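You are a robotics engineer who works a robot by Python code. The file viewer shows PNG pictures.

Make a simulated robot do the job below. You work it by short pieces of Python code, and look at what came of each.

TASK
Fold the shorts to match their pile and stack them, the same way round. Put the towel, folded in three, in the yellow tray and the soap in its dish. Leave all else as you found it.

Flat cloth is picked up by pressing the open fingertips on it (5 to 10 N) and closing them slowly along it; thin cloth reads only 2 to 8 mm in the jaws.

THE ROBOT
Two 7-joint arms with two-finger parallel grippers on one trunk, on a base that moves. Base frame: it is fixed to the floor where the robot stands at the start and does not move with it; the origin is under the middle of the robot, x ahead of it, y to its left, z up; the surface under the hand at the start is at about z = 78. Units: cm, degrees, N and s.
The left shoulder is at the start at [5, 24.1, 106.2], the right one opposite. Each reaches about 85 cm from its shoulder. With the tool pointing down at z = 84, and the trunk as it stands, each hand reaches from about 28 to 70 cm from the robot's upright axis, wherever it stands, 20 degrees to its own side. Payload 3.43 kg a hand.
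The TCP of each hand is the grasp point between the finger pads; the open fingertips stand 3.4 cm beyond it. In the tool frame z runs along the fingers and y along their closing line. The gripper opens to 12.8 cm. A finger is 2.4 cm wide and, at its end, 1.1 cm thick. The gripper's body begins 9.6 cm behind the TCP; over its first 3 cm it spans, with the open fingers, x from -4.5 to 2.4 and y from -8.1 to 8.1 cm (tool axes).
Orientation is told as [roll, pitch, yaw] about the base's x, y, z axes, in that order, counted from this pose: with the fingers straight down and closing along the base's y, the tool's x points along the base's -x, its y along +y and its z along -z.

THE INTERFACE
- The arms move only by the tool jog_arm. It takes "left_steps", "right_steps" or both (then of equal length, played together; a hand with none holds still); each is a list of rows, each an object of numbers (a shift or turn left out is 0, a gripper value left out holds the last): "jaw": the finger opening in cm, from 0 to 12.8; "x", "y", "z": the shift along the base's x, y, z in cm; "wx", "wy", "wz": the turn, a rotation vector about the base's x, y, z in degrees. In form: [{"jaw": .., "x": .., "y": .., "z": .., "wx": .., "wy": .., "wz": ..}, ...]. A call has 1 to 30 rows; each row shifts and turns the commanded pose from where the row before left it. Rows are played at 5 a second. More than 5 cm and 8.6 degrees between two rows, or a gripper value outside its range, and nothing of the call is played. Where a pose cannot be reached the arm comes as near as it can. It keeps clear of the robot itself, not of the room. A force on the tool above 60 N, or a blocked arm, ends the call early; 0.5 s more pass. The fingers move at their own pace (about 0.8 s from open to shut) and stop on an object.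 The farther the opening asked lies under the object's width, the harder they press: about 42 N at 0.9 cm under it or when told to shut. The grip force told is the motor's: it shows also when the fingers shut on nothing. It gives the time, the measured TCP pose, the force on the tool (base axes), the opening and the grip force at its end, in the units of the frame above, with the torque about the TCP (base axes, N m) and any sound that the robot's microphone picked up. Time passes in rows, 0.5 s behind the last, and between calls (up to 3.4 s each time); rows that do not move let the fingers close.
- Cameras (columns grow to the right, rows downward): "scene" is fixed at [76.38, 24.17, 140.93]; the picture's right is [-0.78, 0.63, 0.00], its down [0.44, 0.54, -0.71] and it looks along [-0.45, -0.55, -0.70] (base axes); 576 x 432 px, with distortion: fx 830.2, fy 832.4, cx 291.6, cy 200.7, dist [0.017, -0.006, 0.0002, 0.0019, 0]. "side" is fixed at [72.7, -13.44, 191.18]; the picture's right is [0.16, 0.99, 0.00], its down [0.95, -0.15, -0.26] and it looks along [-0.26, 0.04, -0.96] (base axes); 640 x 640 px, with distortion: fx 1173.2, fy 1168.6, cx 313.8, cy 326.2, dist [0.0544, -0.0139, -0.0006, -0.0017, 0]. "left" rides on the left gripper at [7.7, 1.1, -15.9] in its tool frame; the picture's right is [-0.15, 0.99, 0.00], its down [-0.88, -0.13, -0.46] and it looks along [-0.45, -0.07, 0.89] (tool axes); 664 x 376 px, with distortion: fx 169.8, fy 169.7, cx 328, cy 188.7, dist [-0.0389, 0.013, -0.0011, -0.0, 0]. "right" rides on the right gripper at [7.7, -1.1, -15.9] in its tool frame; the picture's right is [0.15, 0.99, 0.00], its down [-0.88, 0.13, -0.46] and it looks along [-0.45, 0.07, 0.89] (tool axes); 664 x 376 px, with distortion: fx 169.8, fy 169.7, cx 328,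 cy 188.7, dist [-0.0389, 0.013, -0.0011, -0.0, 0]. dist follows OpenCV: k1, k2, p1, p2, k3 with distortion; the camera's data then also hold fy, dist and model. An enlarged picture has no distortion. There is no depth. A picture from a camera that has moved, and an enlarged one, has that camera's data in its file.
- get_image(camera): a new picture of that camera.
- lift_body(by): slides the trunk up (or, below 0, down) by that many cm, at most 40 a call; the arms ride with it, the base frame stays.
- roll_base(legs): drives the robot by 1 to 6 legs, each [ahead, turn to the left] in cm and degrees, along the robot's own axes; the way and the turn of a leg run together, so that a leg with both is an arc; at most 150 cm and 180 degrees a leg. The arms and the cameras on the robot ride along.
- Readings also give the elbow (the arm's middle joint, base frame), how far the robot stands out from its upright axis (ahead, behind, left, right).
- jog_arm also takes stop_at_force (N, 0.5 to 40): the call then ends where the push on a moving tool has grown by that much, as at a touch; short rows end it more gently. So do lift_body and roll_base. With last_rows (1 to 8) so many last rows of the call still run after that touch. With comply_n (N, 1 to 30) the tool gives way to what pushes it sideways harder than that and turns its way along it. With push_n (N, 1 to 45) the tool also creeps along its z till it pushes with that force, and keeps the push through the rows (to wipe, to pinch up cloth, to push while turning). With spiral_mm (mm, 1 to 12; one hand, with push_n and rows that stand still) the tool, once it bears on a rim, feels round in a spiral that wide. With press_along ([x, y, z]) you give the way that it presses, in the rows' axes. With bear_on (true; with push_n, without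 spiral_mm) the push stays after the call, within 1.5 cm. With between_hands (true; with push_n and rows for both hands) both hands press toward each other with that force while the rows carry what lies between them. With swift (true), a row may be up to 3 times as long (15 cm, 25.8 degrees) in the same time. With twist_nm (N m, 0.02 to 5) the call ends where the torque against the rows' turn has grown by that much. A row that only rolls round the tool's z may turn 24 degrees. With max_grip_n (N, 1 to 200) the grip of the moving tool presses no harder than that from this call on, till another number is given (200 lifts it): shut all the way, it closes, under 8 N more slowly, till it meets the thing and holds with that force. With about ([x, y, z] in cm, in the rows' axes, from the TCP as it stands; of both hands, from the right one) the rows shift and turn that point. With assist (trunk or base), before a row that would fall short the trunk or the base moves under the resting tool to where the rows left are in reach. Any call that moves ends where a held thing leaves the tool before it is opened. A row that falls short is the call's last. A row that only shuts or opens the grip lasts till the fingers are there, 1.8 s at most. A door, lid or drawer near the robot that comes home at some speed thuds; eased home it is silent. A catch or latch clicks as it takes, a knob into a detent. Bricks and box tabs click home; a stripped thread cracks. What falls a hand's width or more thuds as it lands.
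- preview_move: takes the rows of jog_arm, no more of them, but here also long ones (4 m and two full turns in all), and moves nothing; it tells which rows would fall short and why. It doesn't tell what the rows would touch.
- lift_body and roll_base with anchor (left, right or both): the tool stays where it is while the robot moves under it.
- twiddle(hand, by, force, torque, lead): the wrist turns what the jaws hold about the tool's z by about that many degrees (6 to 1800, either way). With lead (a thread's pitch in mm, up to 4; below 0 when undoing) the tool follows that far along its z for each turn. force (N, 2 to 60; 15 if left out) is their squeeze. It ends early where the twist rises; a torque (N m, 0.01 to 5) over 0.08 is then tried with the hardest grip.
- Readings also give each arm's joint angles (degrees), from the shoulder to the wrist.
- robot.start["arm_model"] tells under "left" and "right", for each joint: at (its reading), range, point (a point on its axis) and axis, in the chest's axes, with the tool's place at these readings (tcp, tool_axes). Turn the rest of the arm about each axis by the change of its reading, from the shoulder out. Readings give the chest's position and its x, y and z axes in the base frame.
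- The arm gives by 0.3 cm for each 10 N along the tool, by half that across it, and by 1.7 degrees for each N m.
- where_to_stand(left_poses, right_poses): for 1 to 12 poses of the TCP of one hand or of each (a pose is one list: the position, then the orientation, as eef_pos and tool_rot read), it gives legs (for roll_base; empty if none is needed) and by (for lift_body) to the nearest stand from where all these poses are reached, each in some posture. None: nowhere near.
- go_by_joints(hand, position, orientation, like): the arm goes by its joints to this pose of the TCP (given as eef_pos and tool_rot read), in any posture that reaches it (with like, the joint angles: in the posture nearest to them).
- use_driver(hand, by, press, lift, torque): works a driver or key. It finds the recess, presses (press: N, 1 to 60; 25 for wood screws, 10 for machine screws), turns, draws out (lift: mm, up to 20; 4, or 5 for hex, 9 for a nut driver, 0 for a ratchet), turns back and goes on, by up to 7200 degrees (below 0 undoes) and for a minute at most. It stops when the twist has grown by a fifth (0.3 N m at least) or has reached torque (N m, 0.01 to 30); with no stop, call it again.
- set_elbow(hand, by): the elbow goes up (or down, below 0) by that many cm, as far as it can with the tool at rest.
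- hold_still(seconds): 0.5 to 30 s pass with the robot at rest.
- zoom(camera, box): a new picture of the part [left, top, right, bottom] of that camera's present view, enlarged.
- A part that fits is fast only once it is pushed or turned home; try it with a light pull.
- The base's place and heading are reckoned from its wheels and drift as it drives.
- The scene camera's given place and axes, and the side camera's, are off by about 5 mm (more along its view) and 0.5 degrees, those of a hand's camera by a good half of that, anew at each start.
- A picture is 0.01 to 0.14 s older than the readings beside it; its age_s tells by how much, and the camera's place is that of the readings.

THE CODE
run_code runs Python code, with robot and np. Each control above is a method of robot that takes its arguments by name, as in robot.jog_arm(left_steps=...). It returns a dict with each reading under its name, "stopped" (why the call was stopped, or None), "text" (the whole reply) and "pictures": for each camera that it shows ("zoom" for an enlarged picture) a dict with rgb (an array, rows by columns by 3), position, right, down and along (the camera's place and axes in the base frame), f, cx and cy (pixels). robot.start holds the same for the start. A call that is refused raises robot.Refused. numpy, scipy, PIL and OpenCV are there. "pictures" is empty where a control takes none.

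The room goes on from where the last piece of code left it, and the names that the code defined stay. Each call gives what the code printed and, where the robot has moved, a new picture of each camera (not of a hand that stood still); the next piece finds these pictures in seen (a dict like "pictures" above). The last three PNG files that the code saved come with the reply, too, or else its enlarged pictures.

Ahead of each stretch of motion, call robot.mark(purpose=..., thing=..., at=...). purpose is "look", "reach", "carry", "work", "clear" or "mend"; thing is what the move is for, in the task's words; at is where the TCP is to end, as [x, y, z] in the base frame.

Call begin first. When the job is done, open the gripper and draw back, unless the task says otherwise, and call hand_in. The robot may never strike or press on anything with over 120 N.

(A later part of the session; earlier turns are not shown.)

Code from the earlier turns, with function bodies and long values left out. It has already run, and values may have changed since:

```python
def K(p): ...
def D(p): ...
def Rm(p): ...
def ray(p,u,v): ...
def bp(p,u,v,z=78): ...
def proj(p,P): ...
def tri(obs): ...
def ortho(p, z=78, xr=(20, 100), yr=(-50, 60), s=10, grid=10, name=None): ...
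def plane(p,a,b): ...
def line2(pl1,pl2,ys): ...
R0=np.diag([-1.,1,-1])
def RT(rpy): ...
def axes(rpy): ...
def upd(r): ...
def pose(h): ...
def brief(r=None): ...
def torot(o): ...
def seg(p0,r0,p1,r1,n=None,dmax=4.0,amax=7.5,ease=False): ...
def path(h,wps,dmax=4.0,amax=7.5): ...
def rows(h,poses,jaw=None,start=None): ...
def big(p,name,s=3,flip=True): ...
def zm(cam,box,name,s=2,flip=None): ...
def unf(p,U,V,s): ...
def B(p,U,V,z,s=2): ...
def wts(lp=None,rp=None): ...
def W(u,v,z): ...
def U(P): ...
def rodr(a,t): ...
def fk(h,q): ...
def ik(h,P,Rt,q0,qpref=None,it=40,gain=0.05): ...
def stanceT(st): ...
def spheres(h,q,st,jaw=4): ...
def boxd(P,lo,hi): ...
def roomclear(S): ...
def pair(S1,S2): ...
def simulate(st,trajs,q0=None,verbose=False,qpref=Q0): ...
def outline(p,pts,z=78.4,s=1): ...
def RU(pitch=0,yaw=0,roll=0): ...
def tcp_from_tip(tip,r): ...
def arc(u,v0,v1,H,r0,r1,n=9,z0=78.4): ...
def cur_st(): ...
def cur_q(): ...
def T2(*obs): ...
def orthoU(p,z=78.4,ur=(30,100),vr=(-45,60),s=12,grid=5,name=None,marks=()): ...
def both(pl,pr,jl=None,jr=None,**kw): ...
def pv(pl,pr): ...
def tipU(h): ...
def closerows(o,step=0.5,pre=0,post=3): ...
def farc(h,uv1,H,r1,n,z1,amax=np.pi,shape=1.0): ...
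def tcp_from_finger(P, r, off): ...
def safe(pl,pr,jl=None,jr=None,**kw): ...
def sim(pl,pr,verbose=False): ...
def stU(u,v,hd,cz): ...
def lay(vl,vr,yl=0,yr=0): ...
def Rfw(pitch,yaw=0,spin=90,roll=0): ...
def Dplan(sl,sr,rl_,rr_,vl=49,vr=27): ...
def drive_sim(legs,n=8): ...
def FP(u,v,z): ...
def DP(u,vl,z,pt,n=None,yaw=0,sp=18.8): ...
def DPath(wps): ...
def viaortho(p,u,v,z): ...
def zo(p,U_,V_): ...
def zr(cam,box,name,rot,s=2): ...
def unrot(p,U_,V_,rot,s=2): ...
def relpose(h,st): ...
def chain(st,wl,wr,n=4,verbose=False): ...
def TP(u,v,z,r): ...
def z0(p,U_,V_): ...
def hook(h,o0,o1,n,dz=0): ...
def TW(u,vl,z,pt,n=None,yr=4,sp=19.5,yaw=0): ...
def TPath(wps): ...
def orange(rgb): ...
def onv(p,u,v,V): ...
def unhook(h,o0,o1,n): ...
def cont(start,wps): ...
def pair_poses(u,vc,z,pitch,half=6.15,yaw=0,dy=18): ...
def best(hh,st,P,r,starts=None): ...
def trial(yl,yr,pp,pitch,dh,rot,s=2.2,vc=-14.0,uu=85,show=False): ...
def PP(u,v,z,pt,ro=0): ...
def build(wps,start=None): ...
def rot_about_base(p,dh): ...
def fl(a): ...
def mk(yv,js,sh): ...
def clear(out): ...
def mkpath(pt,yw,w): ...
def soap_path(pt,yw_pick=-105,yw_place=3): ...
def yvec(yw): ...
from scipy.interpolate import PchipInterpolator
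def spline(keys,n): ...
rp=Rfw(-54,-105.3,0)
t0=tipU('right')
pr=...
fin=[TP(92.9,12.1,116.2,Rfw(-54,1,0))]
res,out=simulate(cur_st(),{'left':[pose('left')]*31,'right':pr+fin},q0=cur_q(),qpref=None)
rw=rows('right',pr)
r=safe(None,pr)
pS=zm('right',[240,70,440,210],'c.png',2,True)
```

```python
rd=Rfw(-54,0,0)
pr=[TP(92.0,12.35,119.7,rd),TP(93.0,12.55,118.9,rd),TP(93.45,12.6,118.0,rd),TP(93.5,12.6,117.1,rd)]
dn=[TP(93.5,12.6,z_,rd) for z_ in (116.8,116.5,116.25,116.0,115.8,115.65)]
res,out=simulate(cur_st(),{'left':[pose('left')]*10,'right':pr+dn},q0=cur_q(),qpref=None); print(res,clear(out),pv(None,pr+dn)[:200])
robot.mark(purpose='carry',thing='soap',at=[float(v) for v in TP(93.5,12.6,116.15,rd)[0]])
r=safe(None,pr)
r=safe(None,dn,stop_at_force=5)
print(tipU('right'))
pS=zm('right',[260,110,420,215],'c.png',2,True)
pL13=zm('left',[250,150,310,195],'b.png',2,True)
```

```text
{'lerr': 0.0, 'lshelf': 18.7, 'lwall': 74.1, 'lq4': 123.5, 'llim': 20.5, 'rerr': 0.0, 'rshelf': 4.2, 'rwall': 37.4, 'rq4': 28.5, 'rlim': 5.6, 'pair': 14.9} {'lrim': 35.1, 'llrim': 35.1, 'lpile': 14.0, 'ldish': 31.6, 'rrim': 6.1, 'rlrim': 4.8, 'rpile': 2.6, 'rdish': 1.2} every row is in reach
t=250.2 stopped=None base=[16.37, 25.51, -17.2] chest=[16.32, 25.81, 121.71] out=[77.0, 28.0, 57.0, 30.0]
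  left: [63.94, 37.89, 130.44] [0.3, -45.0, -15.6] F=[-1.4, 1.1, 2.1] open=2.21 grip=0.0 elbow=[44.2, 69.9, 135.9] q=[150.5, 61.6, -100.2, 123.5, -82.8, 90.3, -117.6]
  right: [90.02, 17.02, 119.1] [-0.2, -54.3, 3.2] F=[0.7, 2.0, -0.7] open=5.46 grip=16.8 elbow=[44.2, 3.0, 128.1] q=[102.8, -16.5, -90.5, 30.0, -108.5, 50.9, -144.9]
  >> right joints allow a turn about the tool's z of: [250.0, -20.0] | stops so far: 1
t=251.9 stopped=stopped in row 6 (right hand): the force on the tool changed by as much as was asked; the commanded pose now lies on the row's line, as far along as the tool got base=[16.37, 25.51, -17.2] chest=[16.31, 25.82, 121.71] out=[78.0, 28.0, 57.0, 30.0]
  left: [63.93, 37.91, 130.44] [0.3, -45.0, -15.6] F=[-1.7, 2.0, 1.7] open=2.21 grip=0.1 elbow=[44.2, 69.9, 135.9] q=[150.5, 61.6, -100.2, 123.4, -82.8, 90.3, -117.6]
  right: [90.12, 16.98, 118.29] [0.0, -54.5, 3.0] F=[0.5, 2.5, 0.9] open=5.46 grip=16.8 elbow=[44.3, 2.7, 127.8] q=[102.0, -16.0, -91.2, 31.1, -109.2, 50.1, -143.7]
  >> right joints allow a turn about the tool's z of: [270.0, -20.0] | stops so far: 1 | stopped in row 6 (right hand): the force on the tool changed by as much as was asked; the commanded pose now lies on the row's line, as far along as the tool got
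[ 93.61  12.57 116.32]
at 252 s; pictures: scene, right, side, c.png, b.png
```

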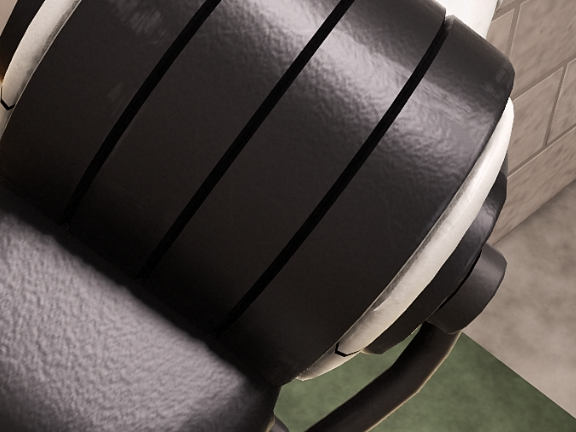

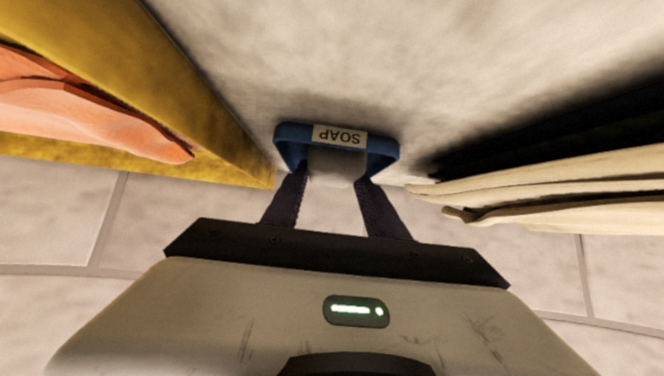

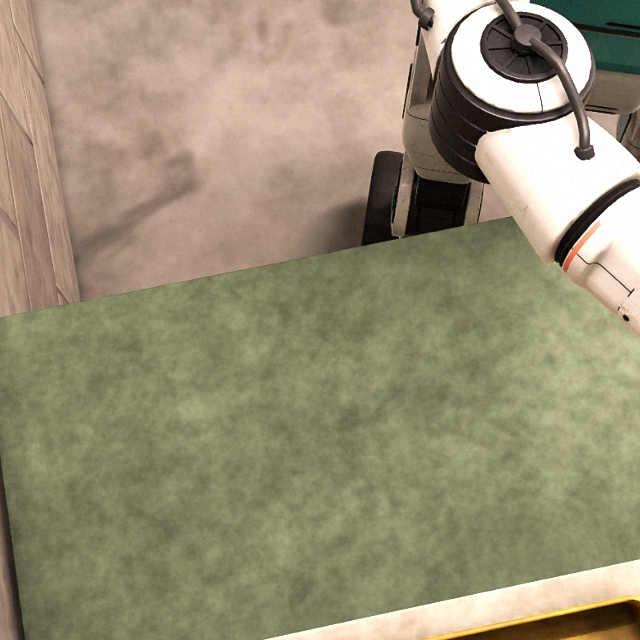

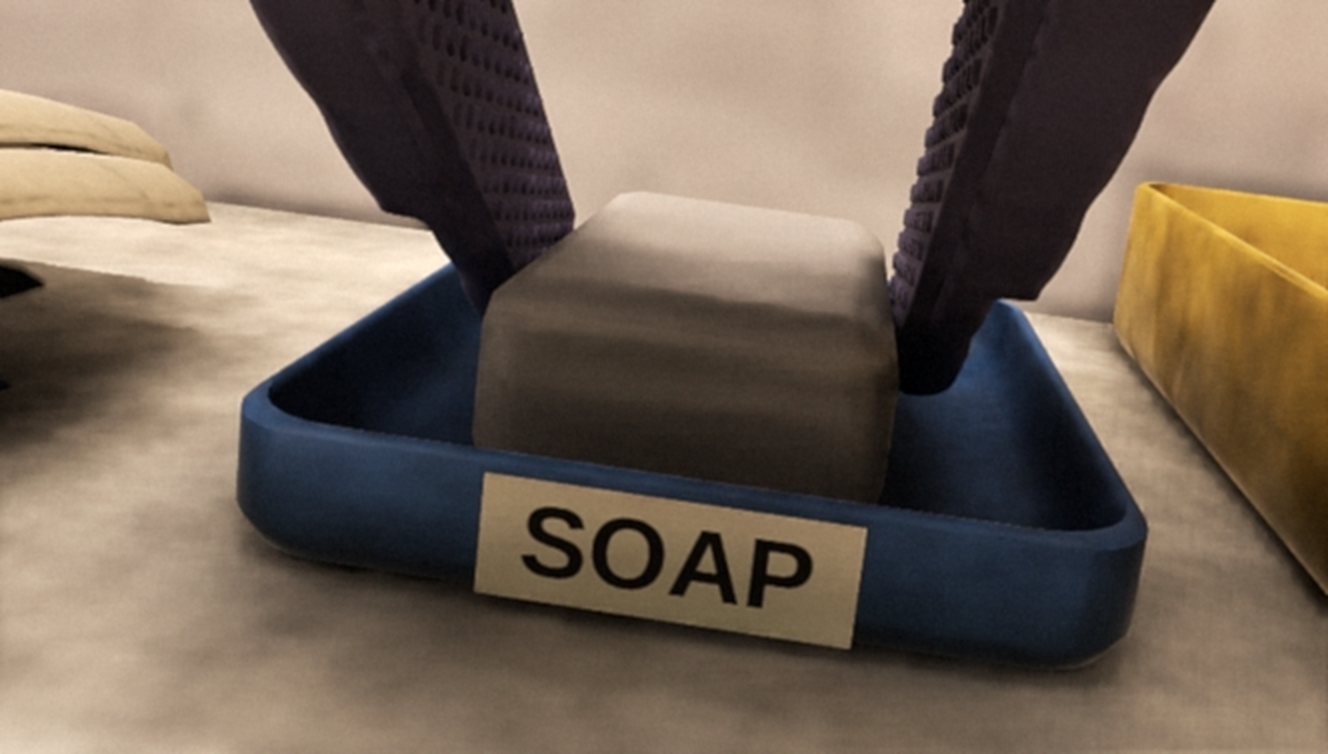

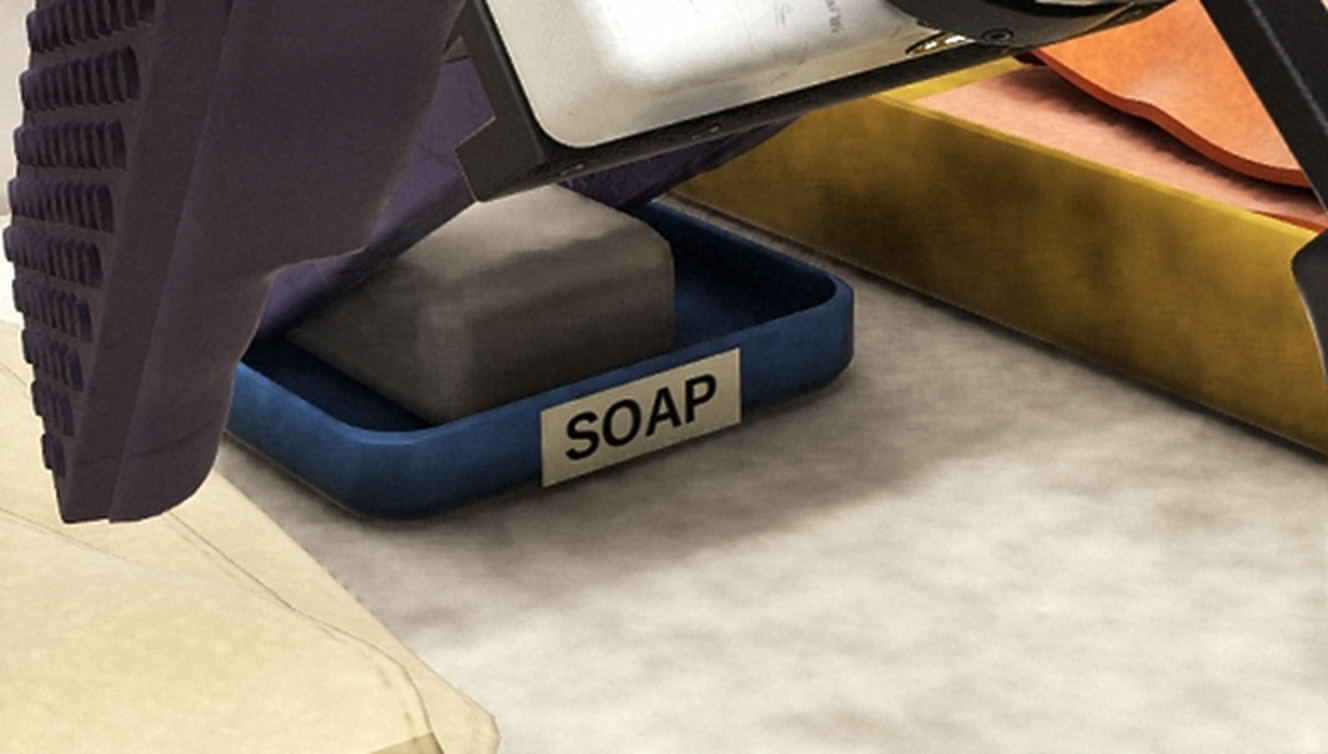

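```python
P,Rr0=pose('right'); t0=tipU('right')
pr=[(P,Rr0)]*3+[TP(93.2,12.57,117.2,rd),TP(92.2,12.55,119.0,rd),TP(90.5,12.4,121.2,Rfw(-53,0,0))]
pr+=cont(pr[-1],[(*TP(85,11.5,125,Rfw(-50,-2,0)),2),(*TP(77,9,127.5,Rfw(-46,-5,0)),3),(*TP(68,5,128,Rfw(-43,-8,0)),3),(*TP(65,3.5,128,Rfw(-42,-9,0)),2)])
jr=[6.7]*6+[7.5,8.5]+[9.0]*(len(pr)-8)
pl=[pose('left')]*len(pr); jl=[None]*6+[4.5,6.5]+[9.0]*(len(pr)-8)
res,out=simulate(cur_st(),{'left':pl,'right':pr},q0=cur_q(),qpref=None); print(res,clear(out))
robot.mark(purpose='clear',thing='soap',at=[float(v) for v in pr[-1][0]])
r=safe(pl,pr,jl,jr)
pF=zm('right',[200,40,560,190],'c.png',2,True)
pG=zm('left',[150,10,510,220],'b.png',2,True)
pH=zm('right',[330,85,430,165],'a.png',2,True)
```

```text
{'lerr': 0.0, 'lshelf': 18.7, 'lwall': 74.1, 'lq4': 123.5, 'llim': 20.2, 'rerr': 0.0, 'rshelf': 4.8, 'rwall': 20.6, 'rq4': 31.9, 'rlim': 7.2, 'pair': 12.3} {'lrim': 35.1, 'llrim': 35.1, 'lpile': 14.0, 'ldish': 31.6, 'rrim': 6.5, 'rlrim': 5.2, 'rpile': 3.1, 'rdish': 1.8}
t=255.8 stopped=None base=[16.36, 25.51, -17.2] chest=[16.31, 25.82, 121.71] out=[54.0, 28.0, 57.0, 41.0]
  left: [63.95, 37.91, 130.43] [0.2, -45.0, -15.6] F=[-0.7, 2.1, 1.2] open=9.03 grip=0.0 elbow=[44.2, 69.9, 135.8] q=[150.4, 61.7, -100.2, 123.4, -82.8, 90.2, -117.6]
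  right: [62.4, 6.96, 130.52] [-0.2, -41.6, -6.0] F=[0.0, 2.3, 0.3] open=8.96 grip=0.0 elbow=[33.1, -16.3, 138.6] q=[124.9, 24.5, -81.1, 98.3, -92.5, 90.0, -115.3]
  >> left joints allow a turn about the tool's z of: [50.0, -290.0] | right joints allow a turn about the tool's z of: [290.0, -50.0] | stops so far: 1
at 256 s; pictures: scene, right, left, side, c.png, b.png, a.png
```

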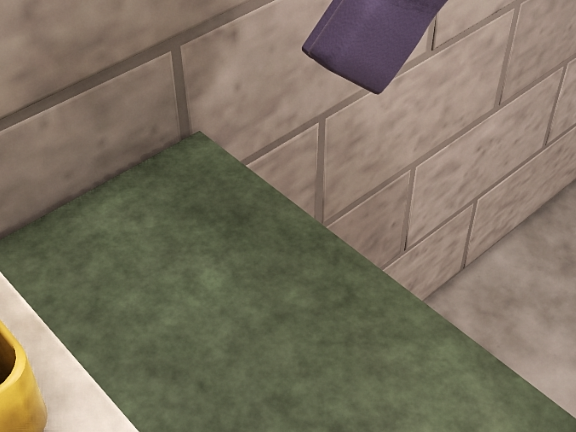

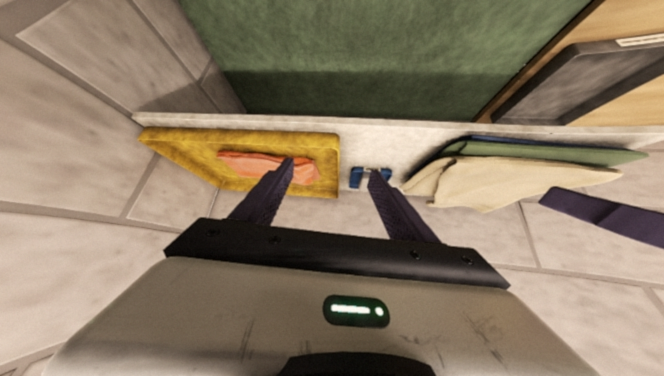

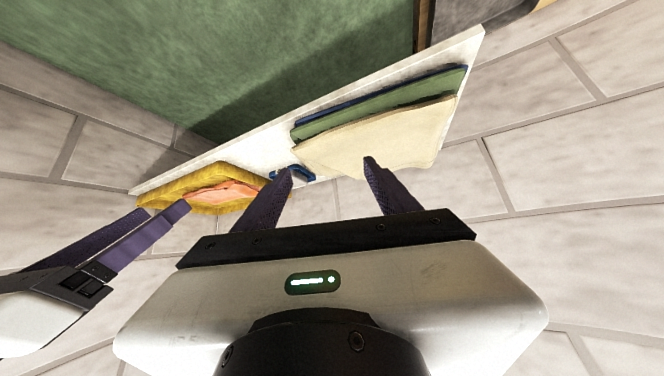

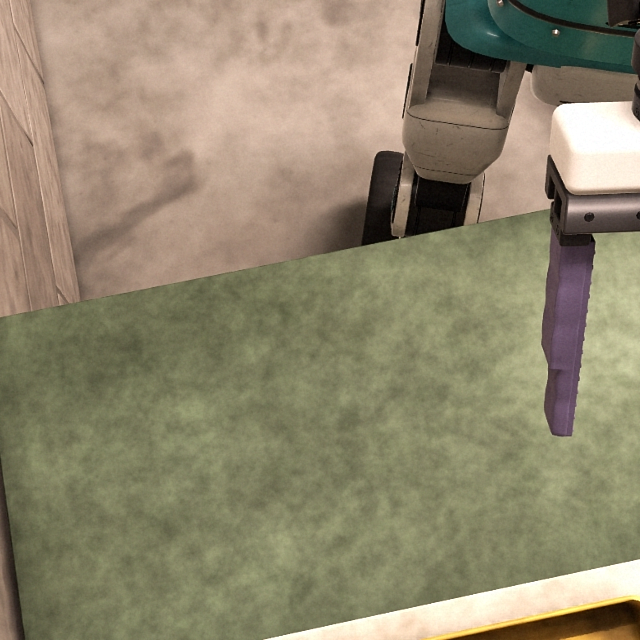

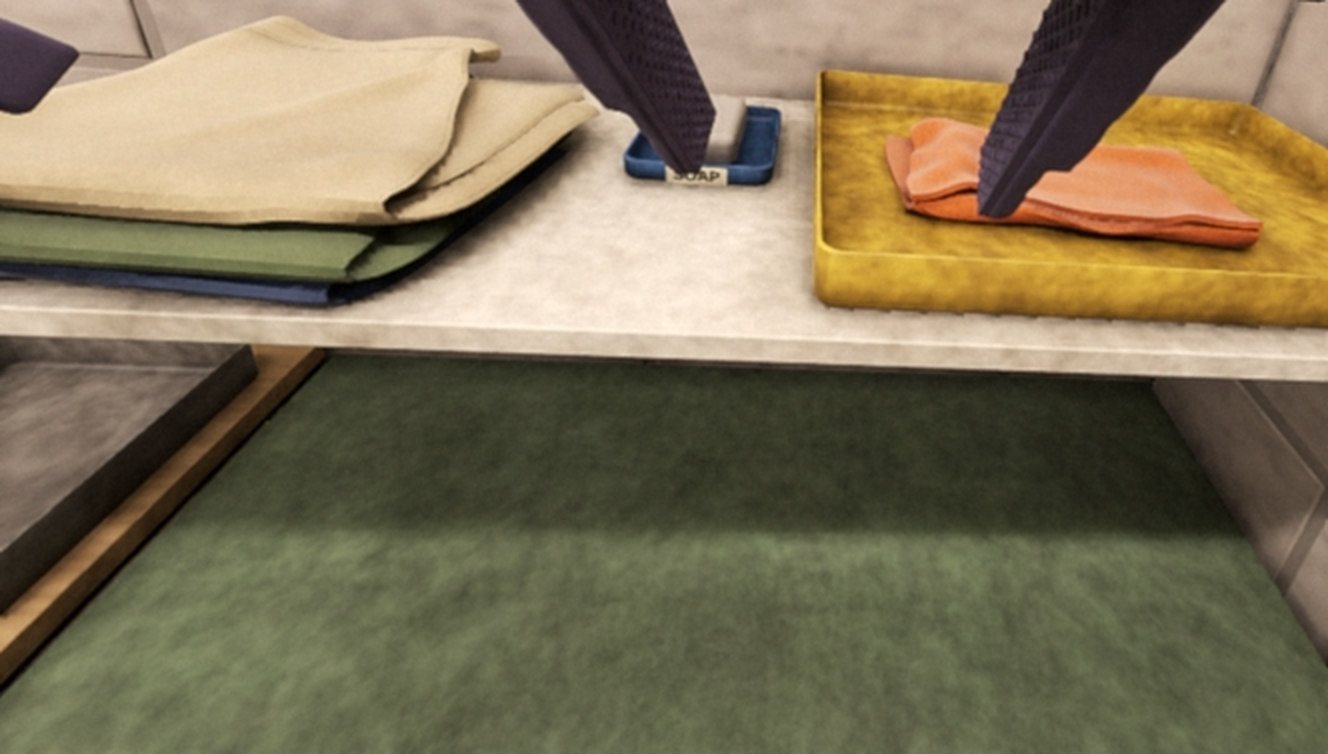

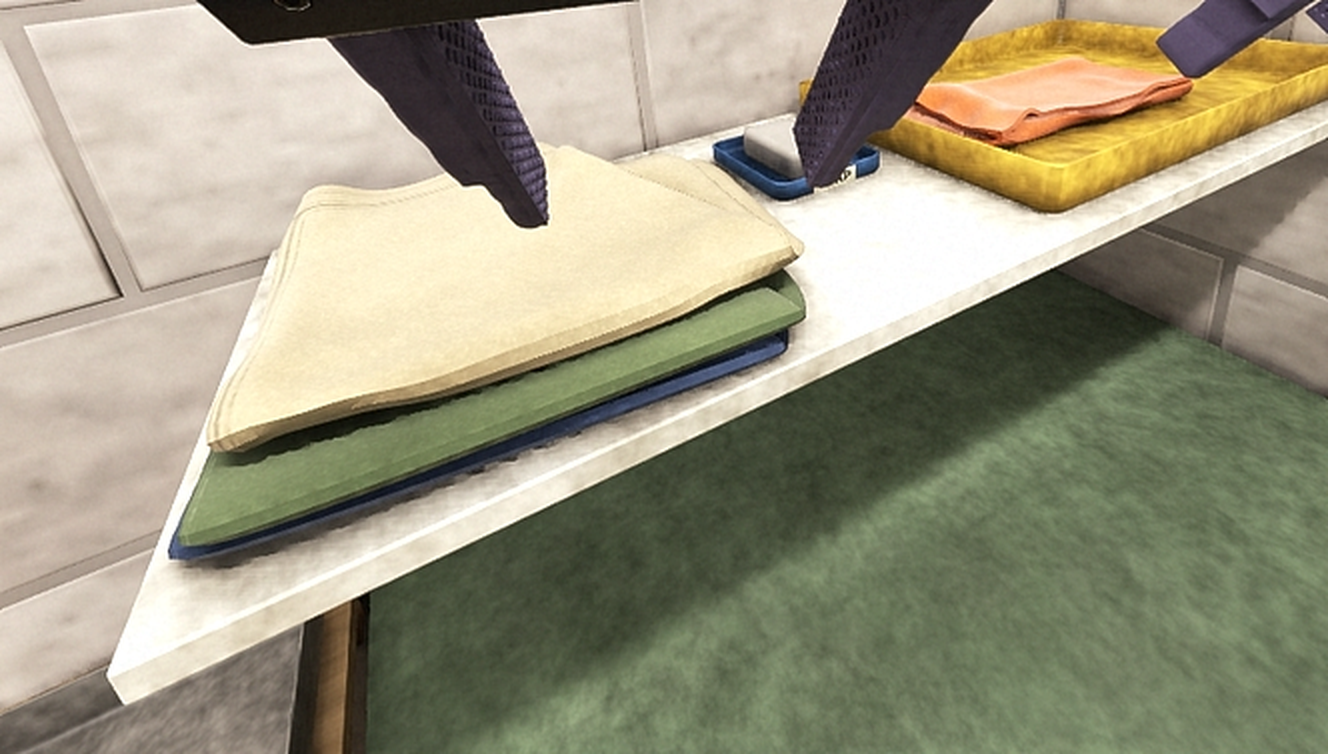

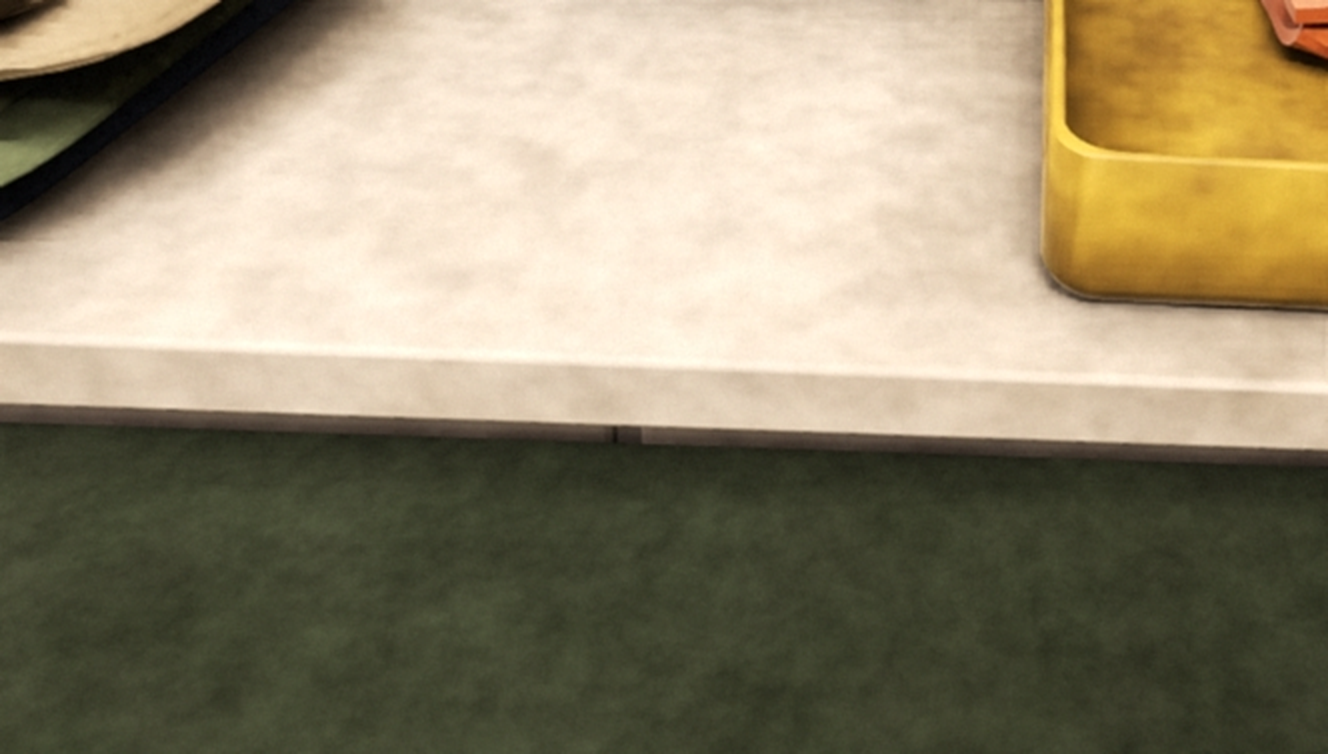

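```python
zm('left',[258,158,325,196],'a.png',2,True)
zm('right',[390,115,660,235],'b.png',2,True)
zm('right',[130,115,400,215],'c.png',2,True)
```

```text
at 256 s; pictures: a.png, b.png, c.png
```

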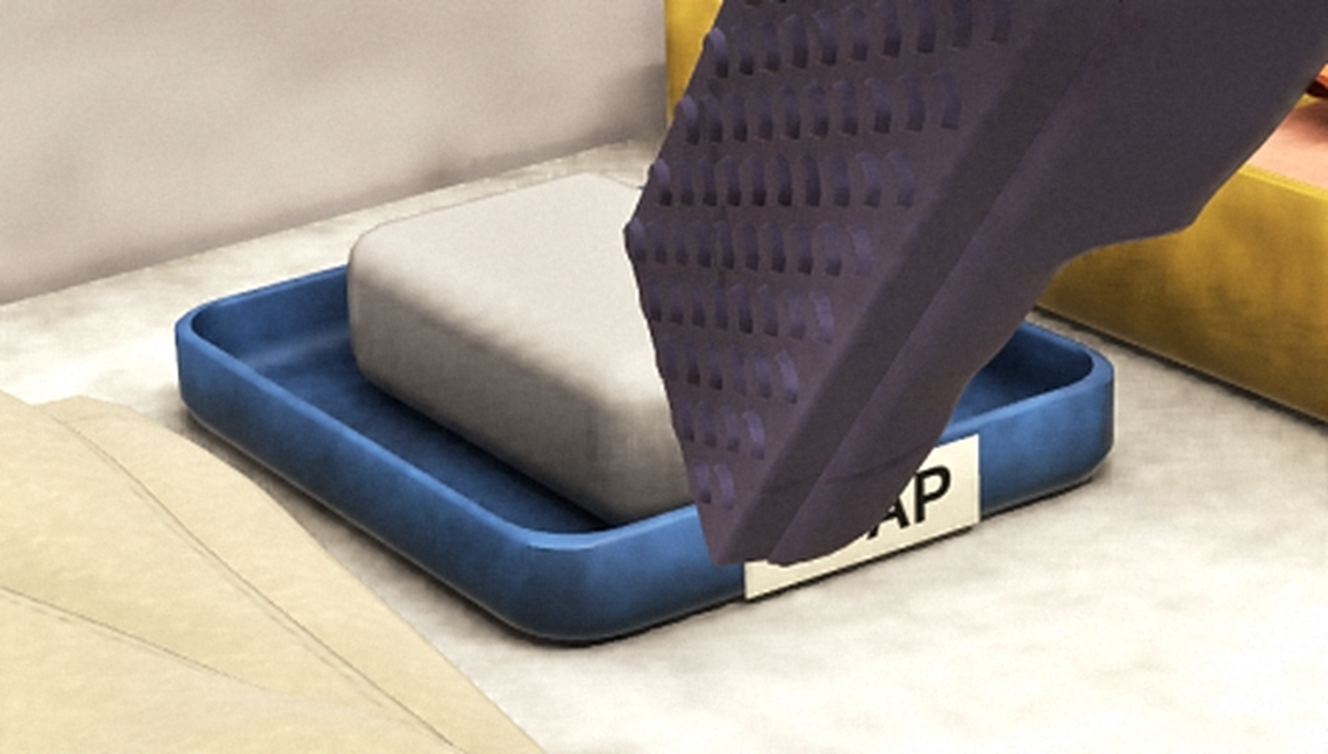

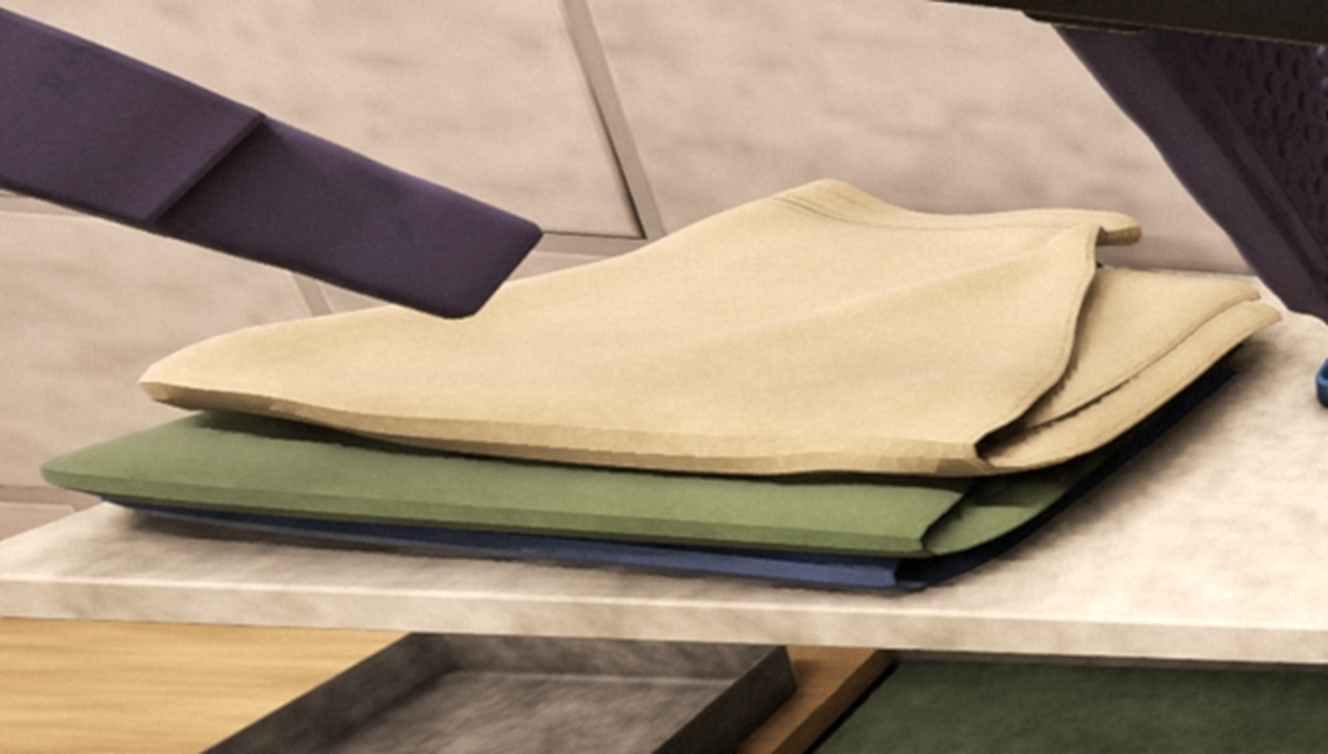

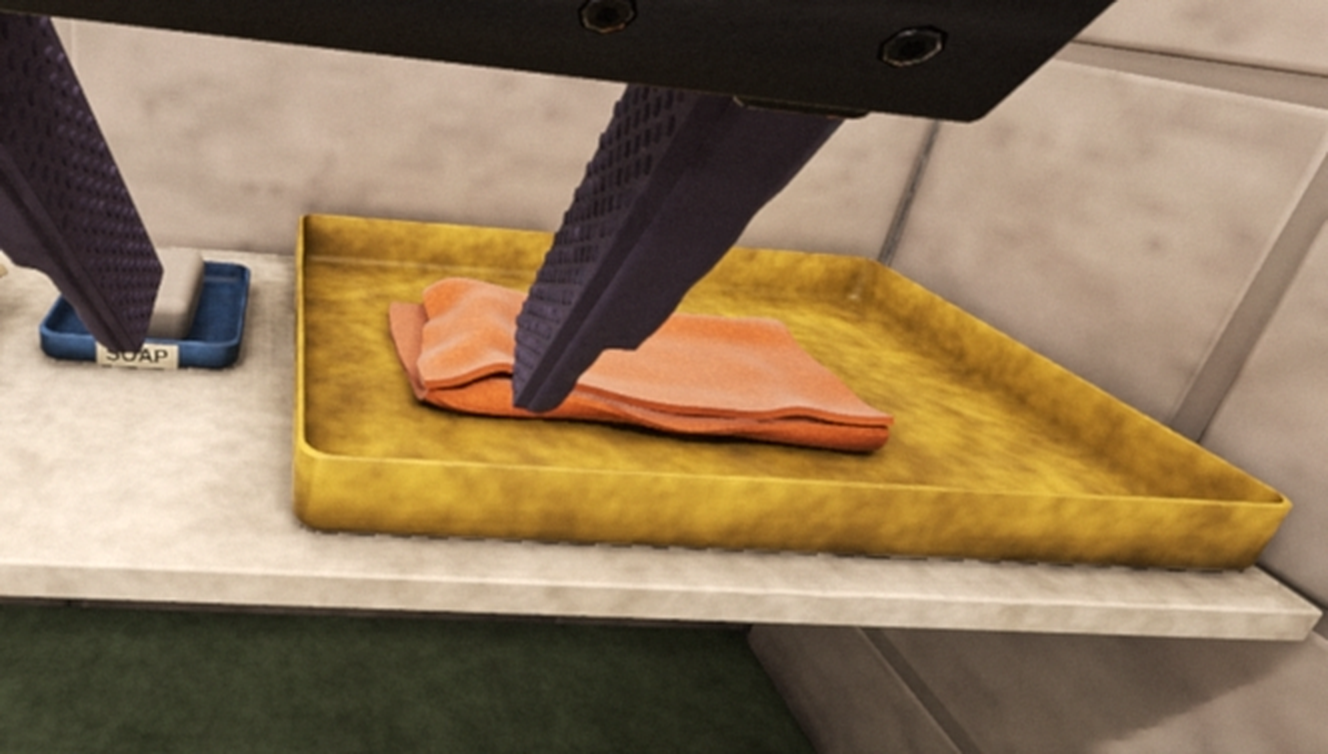

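Request:
hand_in()

```text
Handed in.
```

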